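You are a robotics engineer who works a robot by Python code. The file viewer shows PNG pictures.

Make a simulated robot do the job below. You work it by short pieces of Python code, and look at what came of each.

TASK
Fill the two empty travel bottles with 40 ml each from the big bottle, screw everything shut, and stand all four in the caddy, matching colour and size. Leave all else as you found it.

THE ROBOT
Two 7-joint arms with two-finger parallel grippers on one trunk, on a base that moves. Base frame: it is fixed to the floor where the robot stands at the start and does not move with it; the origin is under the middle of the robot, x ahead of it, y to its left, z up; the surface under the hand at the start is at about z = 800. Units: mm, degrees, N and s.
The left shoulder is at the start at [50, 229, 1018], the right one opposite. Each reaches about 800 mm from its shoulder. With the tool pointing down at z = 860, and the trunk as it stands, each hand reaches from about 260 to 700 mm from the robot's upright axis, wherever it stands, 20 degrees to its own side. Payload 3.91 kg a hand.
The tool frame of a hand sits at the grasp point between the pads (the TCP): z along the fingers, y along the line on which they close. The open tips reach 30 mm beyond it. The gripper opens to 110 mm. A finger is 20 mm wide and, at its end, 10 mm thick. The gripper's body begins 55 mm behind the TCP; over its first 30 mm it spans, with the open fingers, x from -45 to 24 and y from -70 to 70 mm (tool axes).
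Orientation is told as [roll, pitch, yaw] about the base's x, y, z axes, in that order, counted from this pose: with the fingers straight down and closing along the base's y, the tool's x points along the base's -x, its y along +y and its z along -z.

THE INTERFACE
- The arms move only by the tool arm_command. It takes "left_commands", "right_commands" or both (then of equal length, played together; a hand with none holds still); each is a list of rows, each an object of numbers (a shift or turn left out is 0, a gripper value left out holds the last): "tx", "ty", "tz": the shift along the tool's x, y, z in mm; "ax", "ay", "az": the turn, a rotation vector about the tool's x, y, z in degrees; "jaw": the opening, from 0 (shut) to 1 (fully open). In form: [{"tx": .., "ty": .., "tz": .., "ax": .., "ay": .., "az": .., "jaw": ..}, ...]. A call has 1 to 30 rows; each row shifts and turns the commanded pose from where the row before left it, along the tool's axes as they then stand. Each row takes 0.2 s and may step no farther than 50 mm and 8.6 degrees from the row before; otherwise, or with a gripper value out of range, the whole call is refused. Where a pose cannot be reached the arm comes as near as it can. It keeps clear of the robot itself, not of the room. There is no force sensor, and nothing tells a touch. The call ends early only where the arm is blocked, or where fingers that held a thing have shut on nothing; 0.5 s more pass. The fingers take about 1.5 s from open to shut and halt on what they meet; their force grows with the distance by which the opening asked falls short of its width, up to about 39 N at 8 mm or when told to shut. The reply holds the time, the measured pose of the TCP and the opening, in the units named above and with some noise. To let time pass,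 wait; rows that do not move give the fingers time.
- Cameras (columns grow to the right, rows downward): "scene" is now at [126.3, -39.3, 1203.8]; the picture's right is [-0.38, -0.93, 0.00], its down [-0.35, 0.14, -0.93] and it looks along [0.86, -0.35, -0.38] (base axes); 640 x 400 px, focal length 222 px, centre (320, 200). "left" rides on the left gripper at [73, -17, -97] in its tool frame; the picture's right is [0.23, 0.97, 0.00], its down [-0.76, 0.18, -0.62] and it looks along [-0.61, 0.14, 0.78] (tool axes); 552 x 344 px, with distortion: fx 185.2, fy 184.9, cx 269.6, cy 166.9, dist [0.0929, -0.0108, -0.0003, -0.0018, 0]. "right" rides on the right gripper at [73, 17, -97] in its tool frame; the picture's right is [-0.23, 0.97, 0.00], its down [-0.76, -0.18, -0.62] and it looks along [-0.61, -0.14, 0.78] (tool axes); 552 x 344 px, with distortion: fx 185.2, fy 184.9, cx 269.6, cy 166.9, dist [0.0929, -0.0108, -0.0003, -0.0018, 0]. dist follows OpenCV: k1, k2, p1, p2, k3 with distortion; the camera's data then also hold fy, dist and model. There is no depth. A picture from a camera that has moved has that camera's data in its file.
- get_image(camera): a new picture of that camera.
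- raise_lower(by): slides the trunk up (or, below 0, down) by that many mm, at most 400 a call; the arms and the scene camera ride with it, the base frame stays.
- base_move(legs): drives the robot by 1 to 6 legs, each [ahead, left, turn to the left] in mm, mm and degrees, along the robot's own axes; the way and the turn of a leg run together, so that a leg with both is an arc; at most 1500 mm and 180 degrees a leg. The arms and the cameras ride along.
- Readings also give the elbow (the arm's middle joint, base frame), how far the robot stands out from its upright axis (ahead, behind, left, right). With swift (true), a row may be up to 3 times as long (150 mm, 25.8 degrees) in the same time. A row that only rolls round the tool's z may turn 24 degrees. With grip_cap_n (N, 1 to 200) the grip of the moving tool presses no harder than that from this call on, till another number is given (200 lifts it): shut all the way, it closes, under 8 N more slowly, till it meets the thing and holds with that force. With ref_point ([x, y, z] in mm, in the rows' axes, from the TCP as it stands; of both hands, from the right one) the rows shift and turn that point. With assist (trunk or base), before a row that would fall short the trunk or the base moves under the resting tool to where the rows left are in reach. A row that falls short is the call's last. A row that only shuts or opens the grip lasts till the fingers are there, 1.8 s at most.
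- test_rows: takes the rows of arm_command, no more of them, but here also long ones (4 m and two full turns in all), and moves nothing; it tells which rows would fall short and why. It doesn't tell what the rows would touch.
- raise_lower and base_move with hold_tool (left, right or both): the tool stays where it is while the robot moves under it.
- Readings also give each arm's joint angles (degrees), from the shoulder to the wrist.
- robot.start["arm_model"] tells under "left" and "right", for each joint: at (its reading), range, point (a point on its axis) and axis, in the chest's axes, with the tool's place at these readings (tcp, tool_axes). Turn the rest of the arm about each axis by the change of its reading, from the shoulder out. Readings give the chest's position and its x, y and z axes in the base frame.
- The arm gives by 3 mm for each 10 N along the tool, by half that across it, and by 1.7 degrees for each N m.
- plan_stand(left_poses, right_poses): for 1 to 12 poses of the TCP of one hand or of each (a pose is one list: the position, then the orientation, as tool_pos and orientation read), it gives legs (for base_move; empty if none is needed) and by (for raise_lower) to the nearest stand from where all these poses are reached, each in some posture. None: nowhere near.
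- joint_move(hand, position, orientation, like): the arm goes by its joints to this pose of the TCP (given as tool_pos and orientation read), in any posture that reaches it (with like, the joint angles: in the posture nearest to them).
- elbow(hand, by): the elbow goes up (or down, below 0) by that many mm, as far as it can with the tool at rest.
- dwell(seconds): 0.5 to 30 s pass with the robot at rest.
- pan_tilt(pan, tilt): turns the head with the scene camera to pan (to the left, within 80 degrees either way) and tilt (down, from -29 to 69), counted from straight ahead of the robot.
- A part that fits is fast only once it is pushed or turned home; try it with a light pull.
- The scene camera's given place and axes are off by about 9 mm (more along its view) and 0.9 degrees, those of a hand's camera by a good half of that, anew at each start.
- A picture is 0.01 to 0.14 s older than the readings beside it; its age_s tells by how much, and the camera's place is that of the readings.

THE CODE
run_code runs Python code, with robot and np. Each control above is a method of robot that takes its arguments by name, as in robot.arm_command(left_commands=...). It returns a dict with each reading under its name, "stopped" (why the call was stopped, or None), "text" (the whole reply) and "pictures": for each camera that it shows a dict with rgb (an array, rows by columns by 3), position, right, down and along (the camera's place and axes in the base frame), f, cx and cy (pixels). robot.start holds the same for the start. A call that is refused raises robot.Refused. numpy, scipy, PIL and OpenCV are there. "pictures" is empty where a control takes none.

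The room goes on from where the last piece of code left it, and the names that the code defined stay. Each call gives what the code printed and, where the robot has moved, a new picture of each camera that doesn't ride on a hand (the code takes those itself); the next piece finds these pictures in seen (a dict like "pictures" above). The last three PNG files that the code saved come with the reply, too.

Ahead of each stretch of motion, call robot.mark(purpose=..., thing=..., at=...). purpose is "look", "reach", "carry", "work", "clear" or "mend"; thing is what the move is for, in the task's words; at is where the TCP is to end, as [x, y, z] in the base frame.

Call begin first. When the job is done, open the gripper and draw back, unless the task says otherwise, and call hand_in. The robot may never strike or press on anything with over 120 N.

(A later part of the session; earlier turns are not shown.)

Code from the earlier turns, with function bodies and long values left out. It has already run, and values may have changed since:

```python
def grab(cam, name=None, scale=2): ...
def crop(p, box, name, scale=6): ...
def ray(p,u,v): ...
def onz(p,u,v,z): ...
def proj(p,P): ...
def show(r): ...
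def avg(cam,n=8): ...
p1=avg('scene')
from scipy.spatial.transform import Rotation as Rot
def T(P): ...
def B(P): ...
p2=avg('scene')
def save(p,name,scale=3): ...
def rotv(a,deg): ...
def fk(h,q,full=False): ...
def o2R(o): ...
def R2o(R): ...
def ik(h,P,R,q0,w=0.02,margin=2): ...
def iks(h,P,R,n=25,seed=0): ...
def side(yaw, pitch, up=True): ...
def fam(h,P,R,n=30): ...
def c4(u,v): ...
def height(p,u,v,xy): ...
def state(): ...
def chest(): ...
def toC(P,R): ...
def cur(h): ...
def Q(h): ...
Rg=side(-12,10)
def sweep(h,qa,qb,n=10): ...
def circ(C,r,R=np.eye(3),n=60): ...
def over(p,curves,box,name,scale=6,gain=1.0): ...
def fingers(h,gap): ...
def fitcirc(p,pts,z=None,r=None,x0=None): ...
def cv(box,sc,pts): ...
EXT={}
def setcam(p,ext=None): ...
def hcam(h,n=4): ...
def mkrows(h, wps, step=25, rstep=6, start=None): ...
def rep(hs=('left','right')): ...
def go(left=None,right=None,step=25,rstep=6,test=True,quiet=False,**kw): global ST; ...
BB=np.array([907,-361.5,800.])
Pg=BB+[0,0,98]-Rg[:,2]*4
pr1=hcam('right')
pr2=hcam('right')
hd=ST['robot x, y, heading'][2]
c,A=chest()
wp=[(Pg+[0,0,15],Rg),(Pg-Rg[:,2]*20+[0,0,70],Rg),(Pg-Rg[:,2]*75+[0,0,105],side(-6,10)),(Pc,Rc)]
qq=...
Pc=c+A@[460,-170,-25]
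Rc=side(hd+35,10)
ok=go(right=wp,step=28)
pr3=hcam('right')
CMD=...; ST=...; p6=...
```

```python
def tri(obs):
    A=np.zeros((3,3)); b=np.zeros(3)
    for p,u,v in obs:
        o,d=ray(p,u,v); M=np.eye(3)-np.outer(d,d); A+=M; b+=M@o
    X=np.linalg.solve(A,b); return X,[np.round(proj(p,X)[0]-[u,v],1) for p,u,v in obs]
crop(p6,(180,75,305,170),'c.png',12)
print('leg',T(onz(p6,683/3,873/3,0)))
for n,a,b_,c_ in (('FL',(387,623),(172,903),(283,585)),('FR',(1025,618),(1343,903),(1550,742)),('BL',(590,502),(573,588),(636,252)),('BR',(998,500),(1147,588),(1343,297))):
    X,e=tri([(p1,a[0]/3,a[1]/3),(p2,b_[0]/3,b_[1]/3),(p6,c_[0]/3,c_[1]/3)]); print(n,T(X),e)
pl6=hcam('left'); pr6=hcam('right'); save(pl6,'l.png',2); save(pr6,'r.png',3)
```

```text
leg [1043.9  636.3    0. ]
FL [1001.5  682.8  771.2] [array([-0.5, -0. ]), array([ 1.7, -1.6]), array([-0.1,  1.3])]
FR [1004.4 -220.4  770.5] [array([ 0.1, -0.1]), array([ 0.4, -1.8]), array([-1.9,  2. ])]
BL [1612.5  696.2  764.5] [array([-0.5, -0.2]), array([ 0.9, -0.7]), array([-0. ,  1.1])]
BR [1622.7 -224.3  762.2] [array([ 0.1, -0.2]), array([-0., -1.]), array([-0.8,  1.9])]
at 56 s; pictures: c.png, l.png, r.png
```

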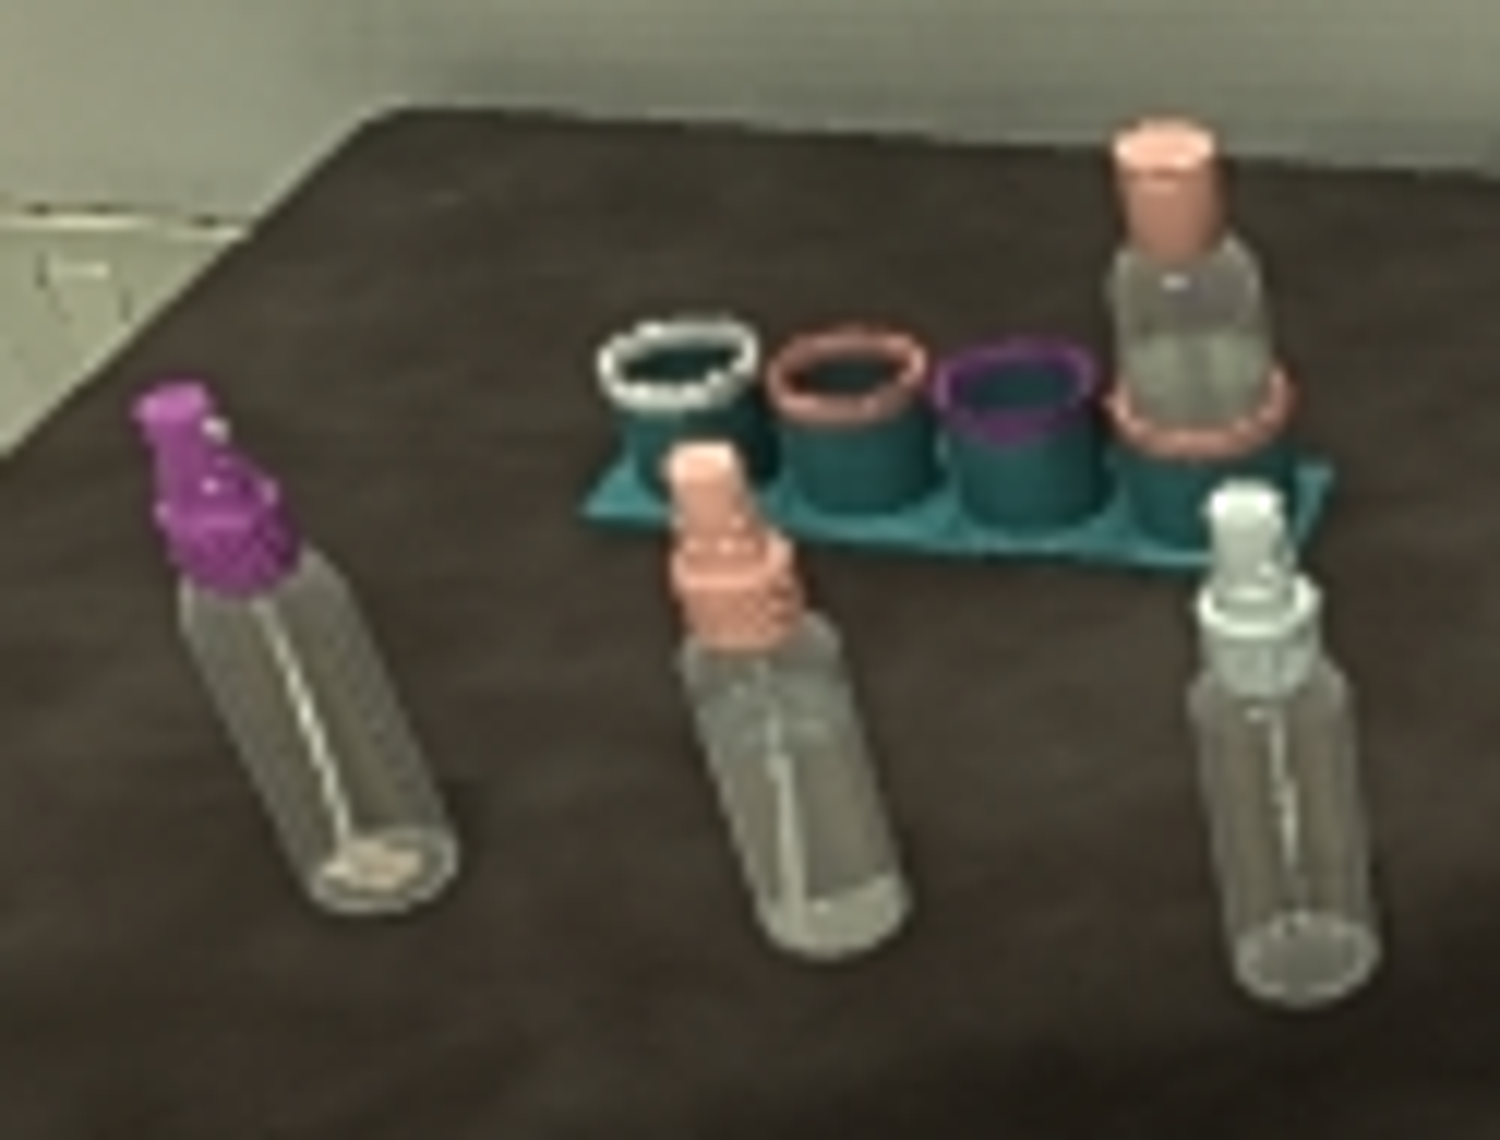

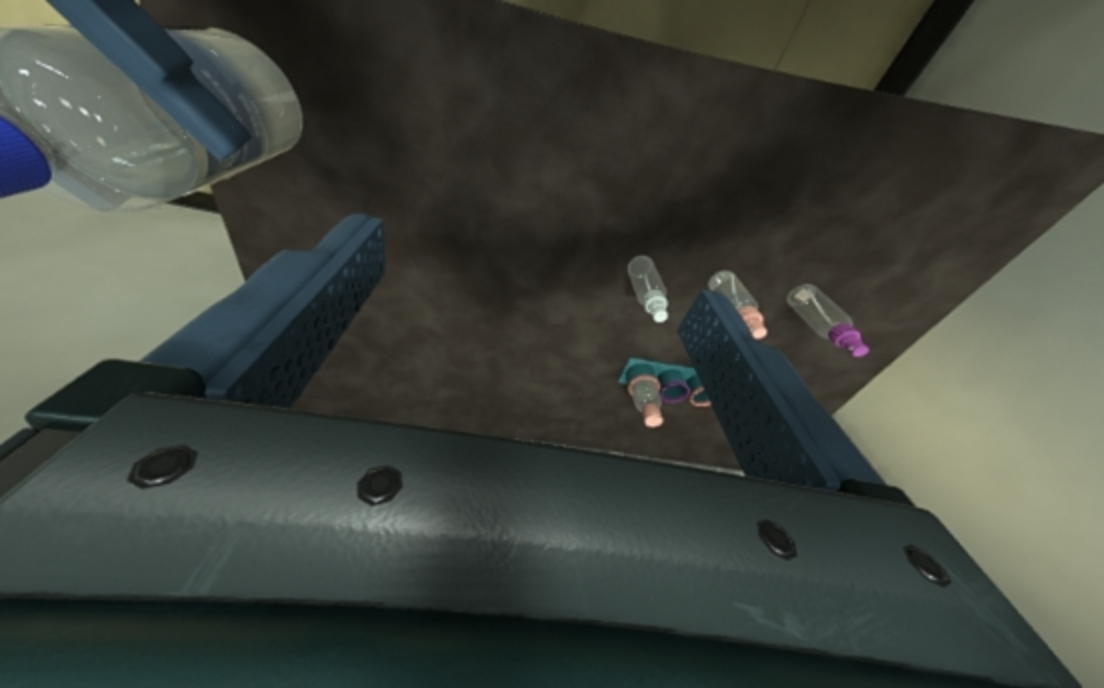

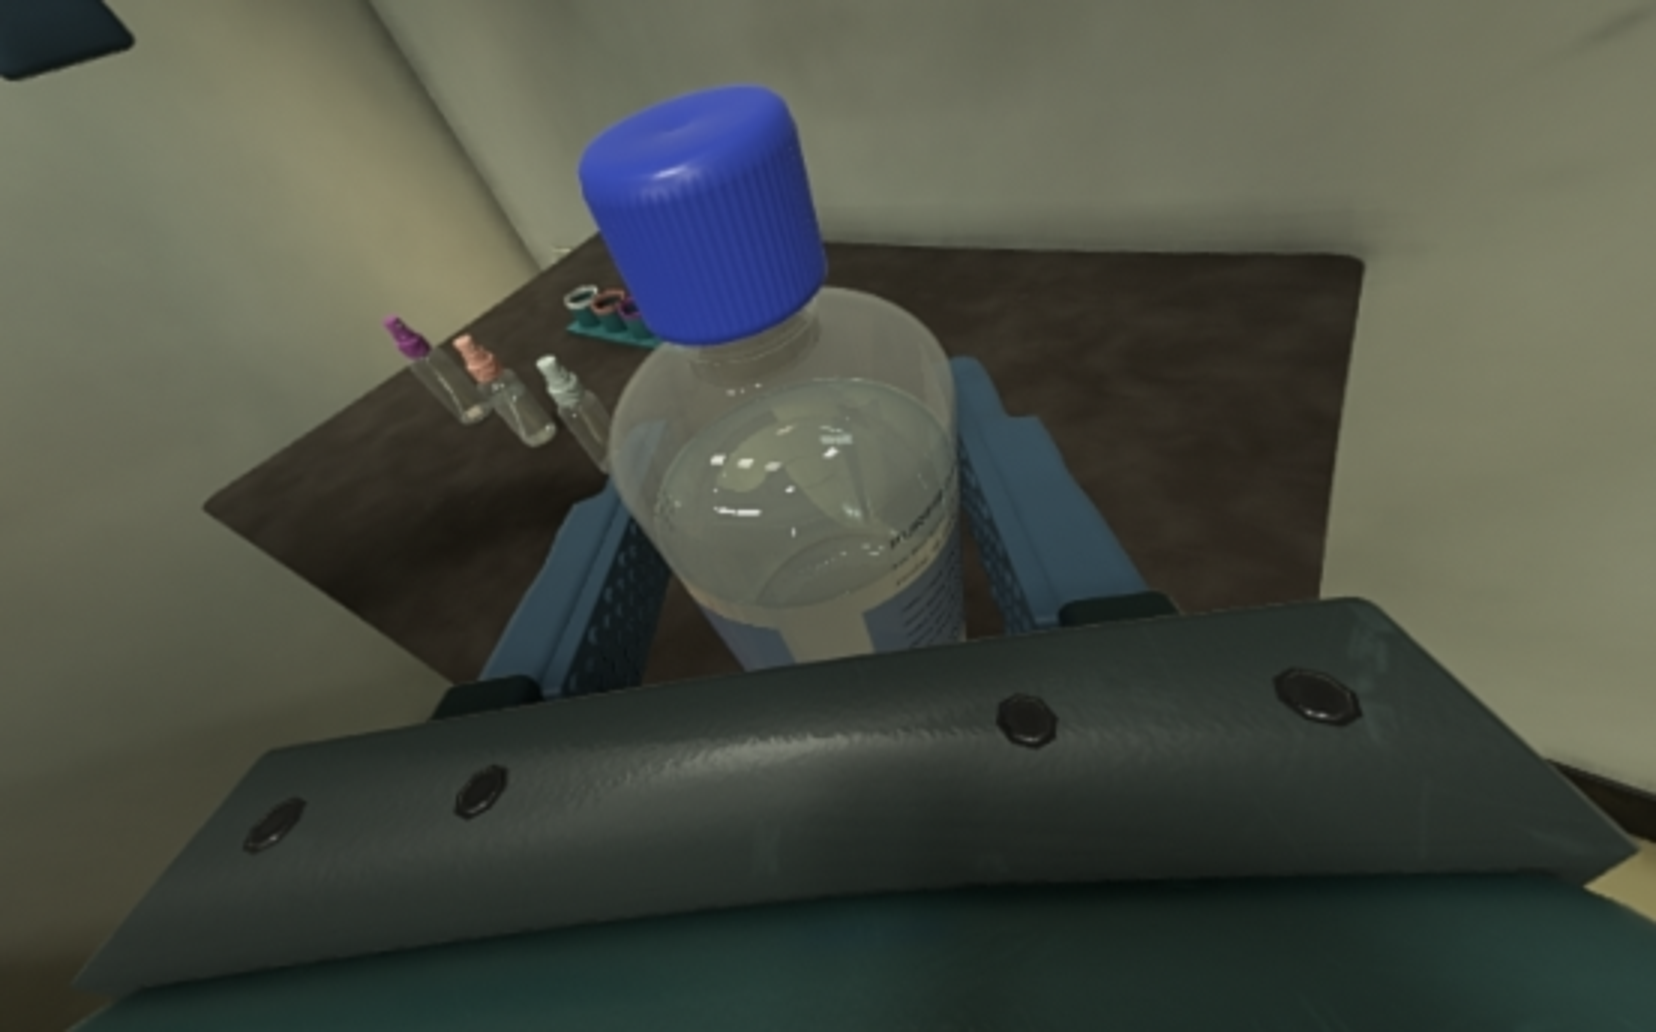

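```python
ST6=ST
ST=robot.base_move(legs=[[153,180,1]])
CMD={h:cur(h) for h in('left','right')}
print(ST['stopped'],T([*ST['robot x, y, heading'][:2],0]),ST['robot x, y, heading']); rep()
p7=avg('scene',2); save(p7,'s.png'); ST7=ST
pl7=hcam('left'); pr7=hcam('right'); save(pl7,'l.png',3); save(pr7,'r.png',3)
a=robot.get_image(camera='left')['pictures']['left']['rgb'].astype(int); b=robot.get_image(camera='left')['pictures']['left']['rgb'].astype(int); print(np.abs(a-b).mean())
```

```text
None [791.1 284.6   0. ] [-673.3, -503.5, -163.3]
left T [1238.9  308.3 1102.1] err [0. 0. 0.] [0. 0. 0.] gap 109.8 q [ 116.2   10.6  -76.2   69.8  109.8 -115.1   66.9] elb [1116.6  550.1 1157.2]
right T [1248.3  111.5  991.3] err [0. 0. 0.] [0. 0. 0.] gap 63.0 q [  37.5   66.6  -30.   137.2   43.4  -38.5 -141.4] elb [ 934.  -225.4  927.7]
2.867865970115717
at 59 s; pictures: scene, s.png, l.png, r.png
```

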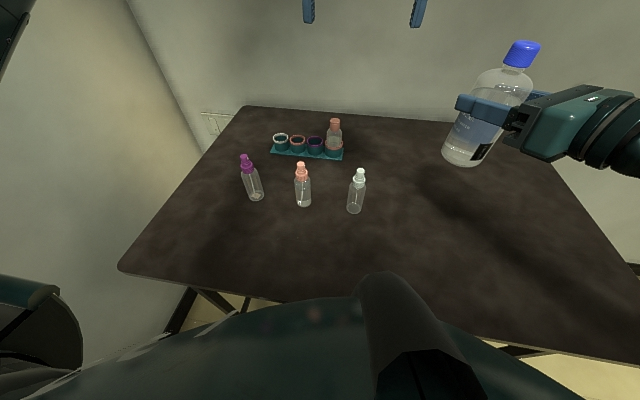

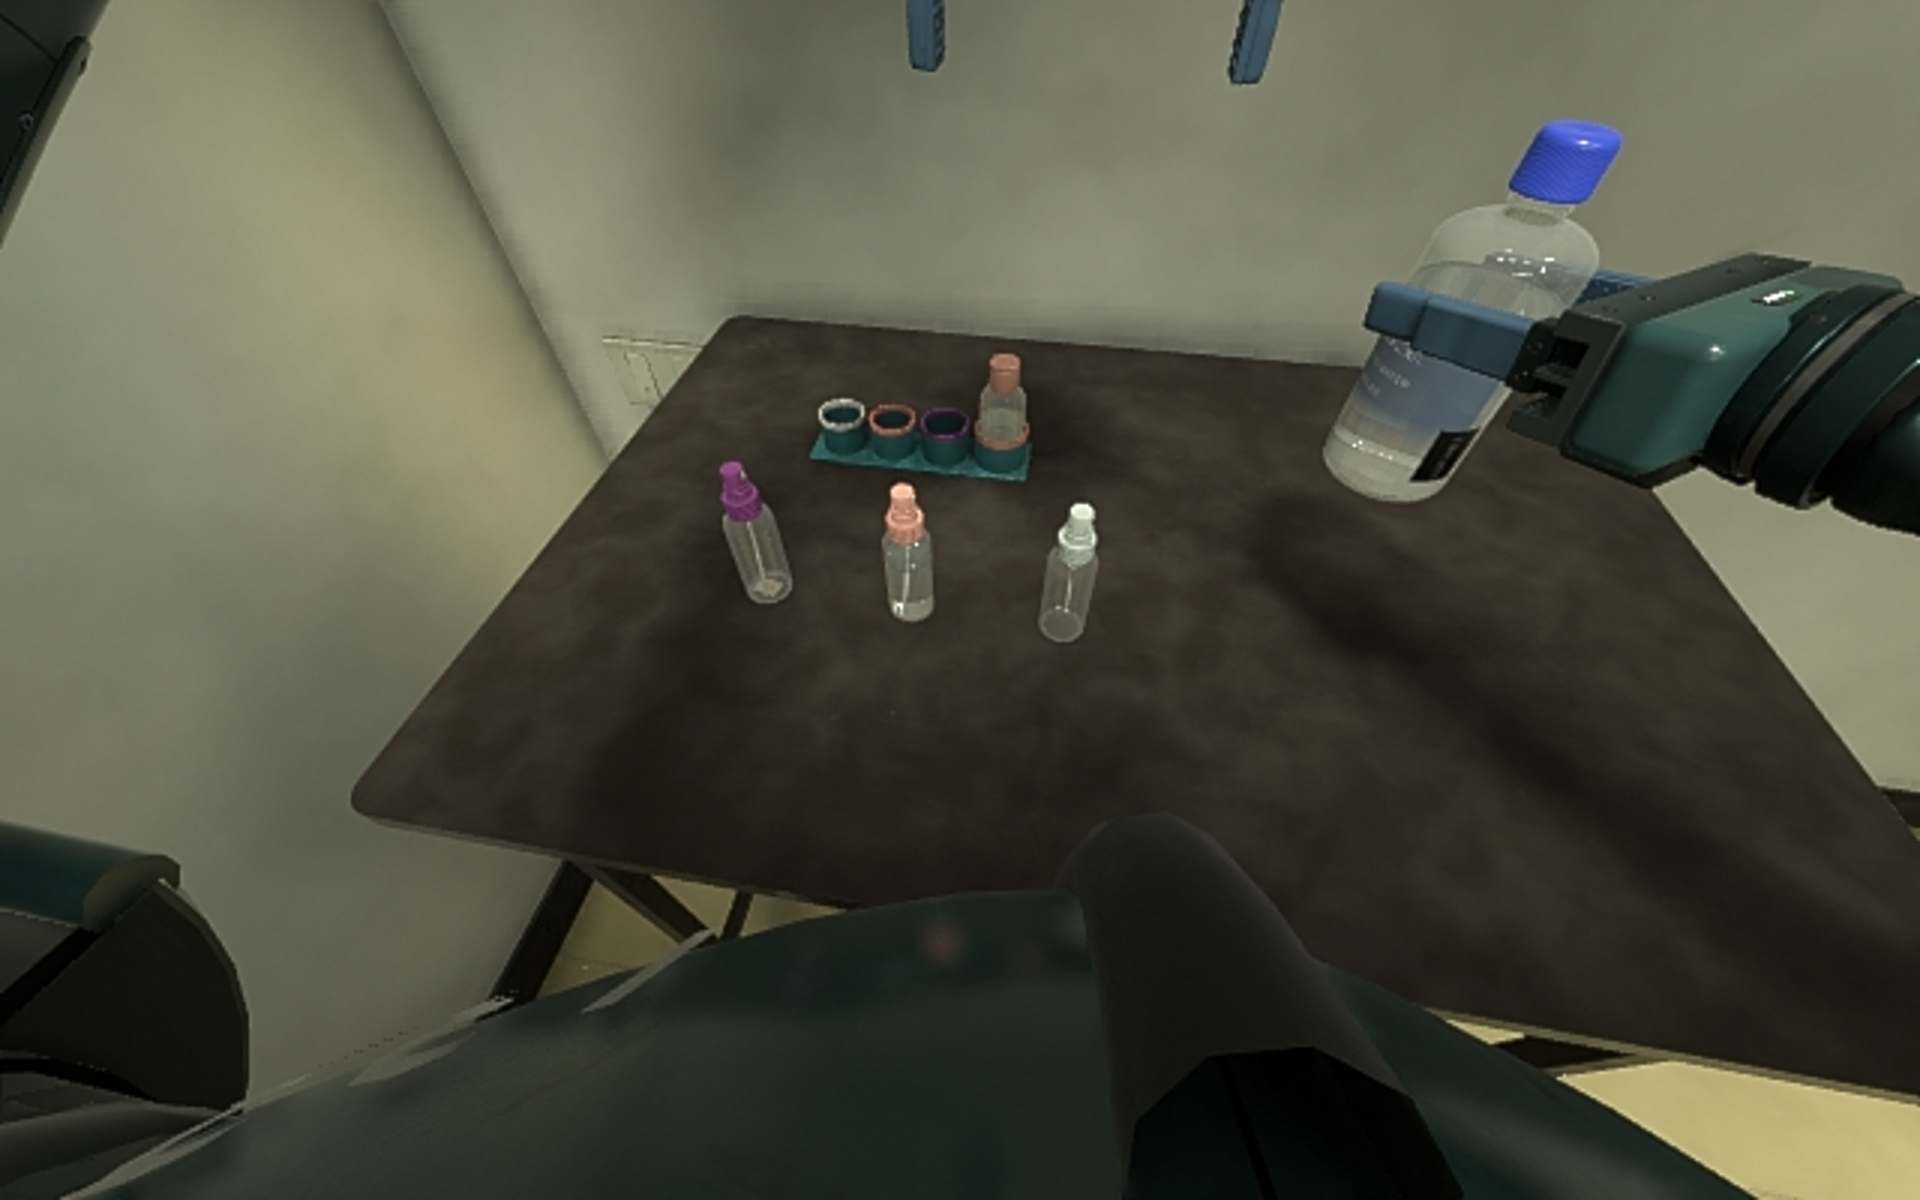

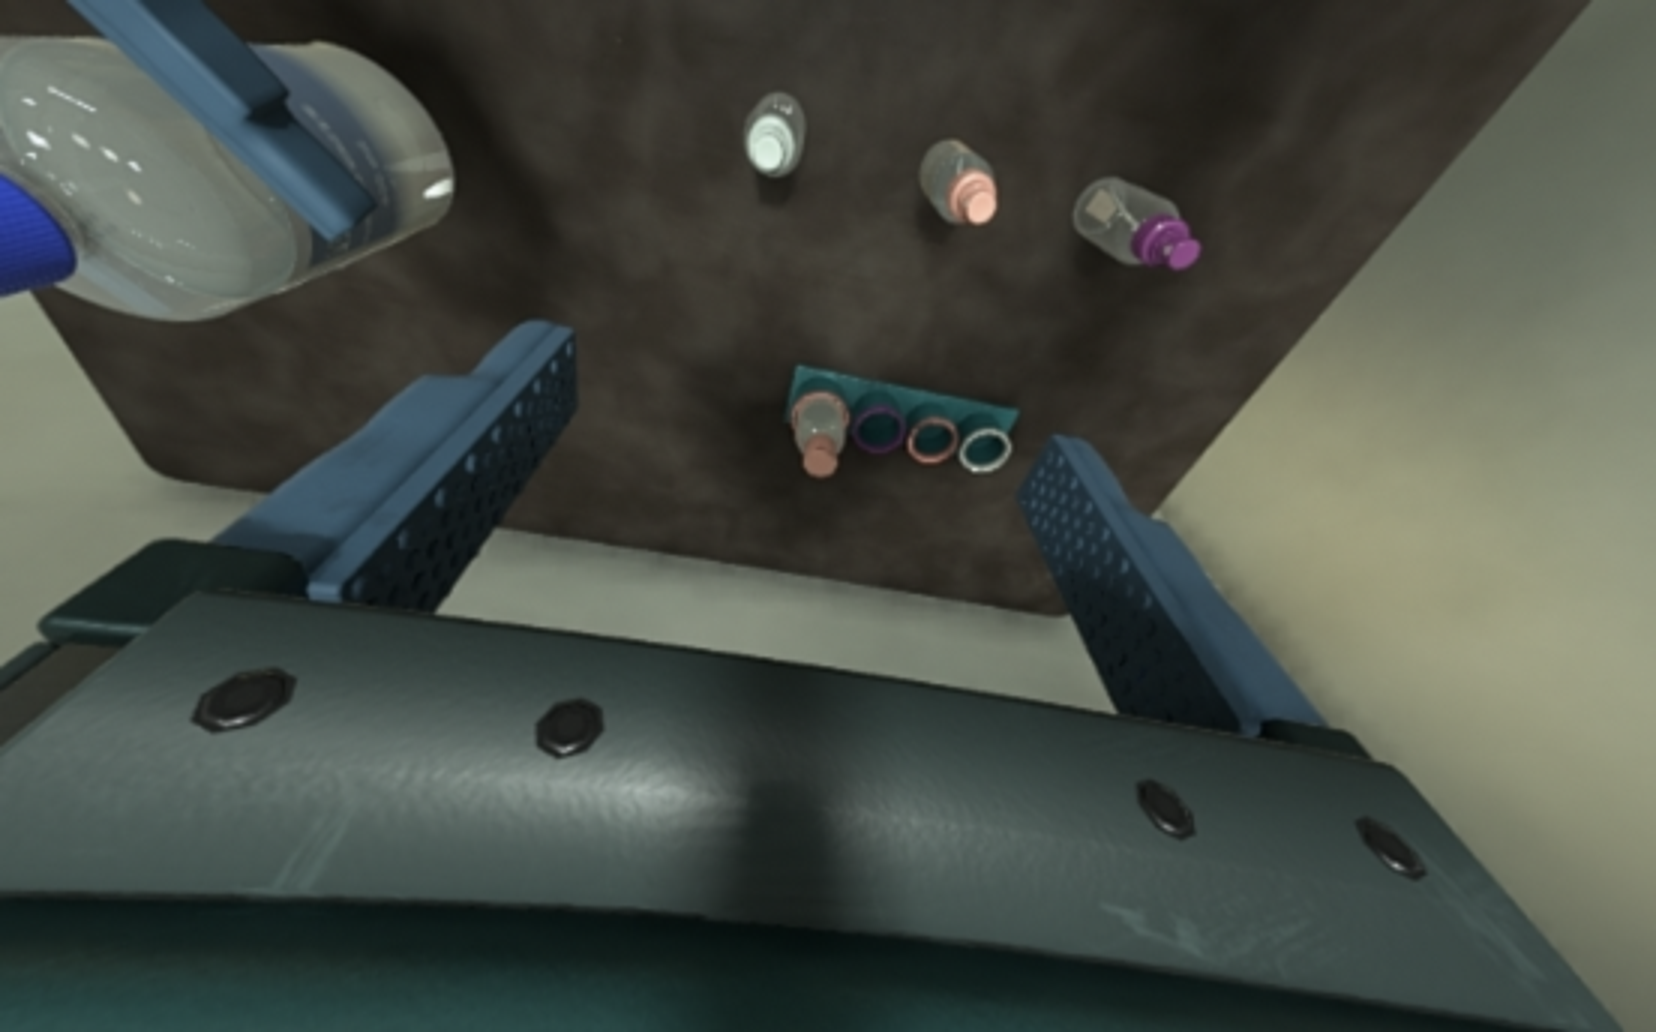

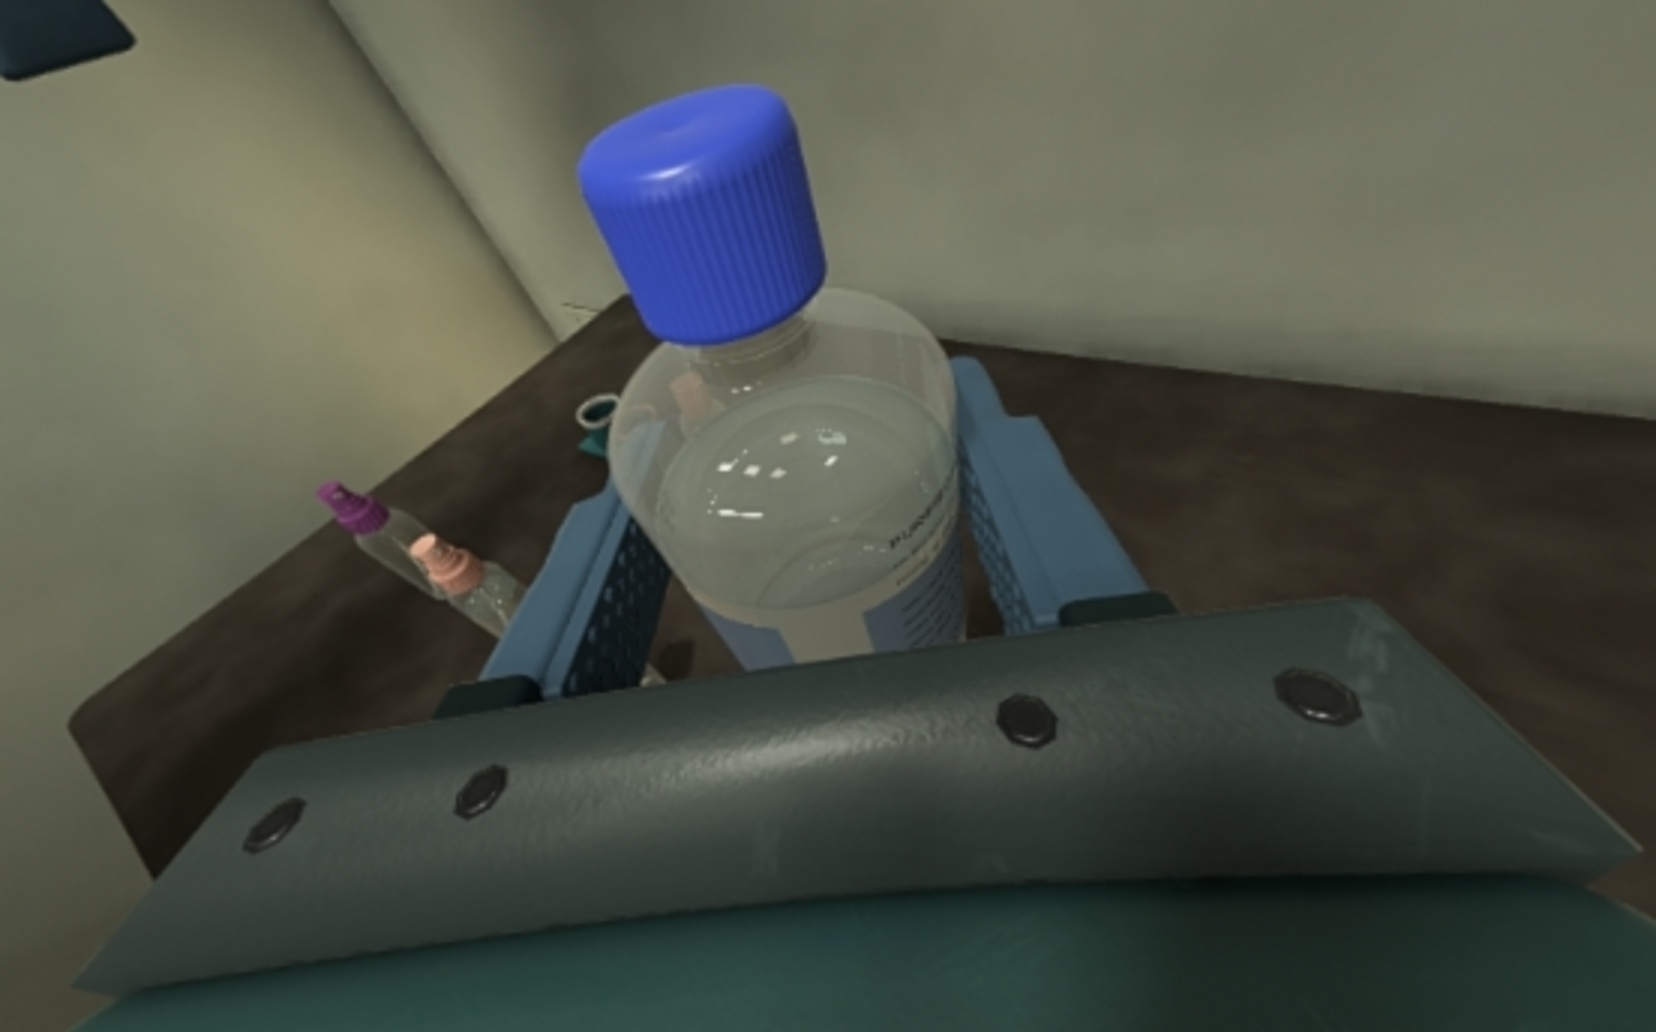

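```python
p7=avg('scene',12); pl7=hcam('left',12); pr7=hcam('right',12)
over(p7,[],(230,110,380,220),'a.png',10,1.3)
over(pl7,[],(240,25,410,165),'b.png',10,1.3)
over(pl6,[],(300,120,440,220),'c.png',10,1.3)
```

```text
at 59 s; pictures: a.png, b.png, c.png
```

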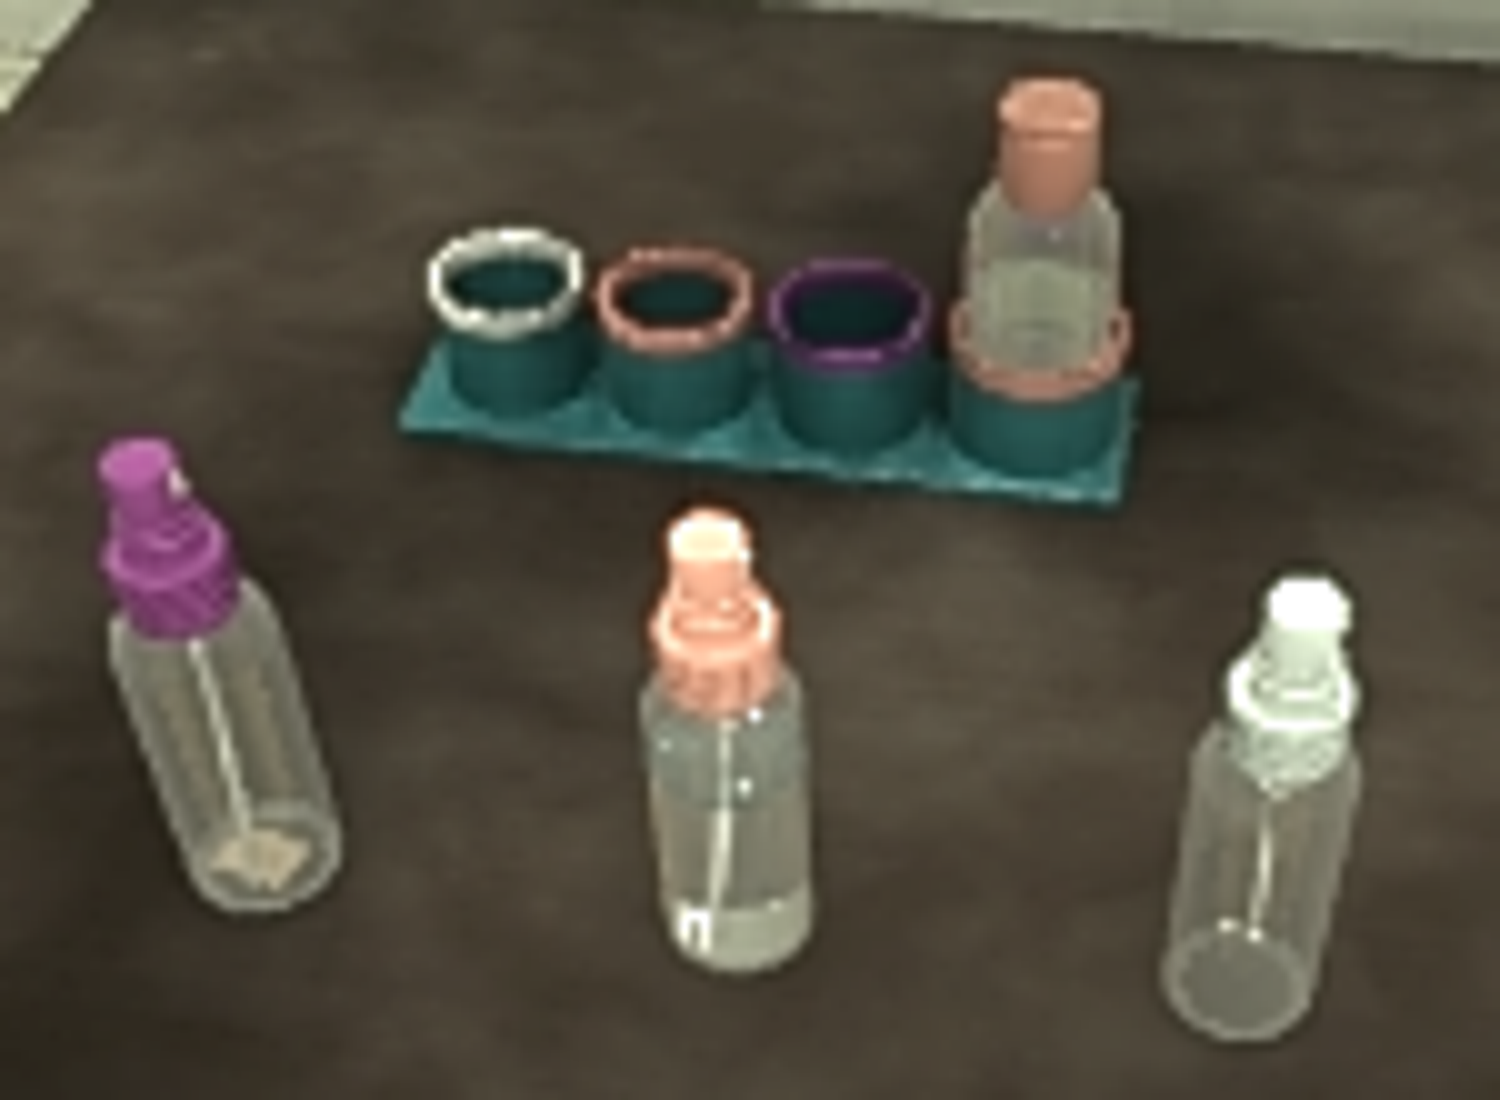

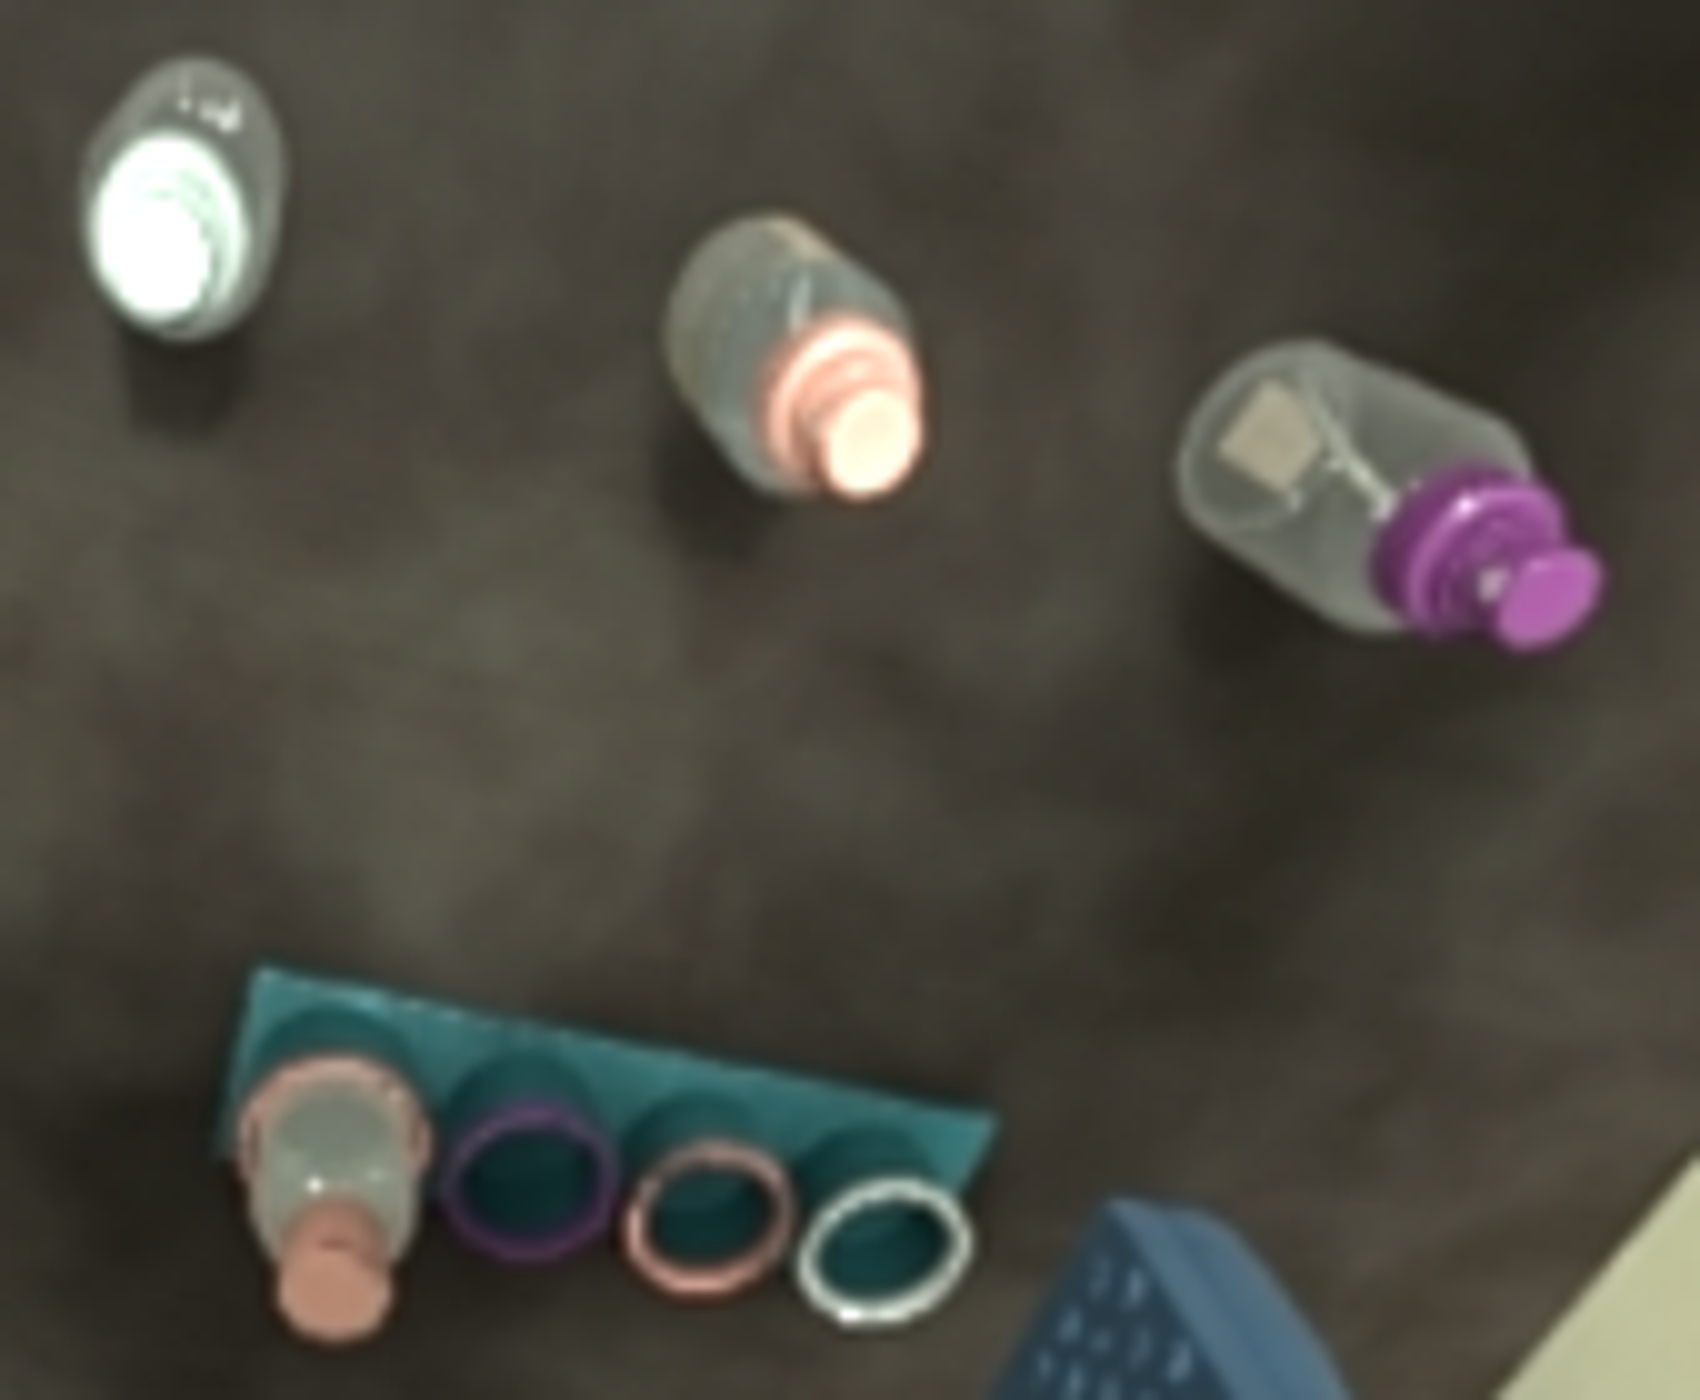

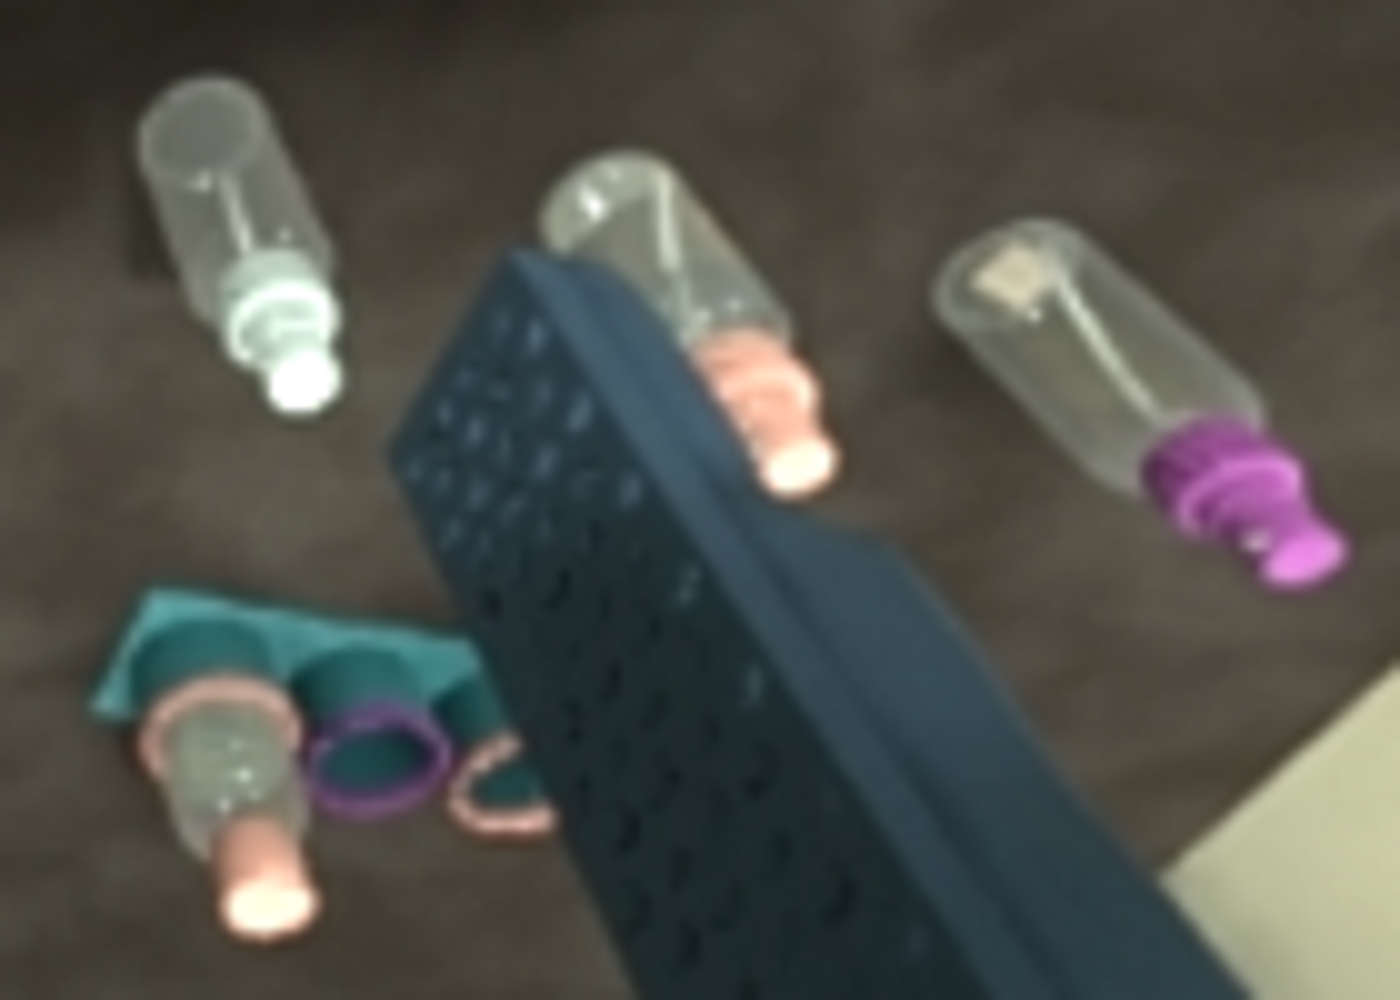

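```python
over(pr6,[],(115,85,225,165),'a.png',12,1.3)
over(pr7,[],(95,115,250,225),'b.png',10,1.3)
over(p7,[],(430,30,640,180),'c.png',8,1.3)
```

```text
at 59 s; pictures: a.png, b.png, c.png
```

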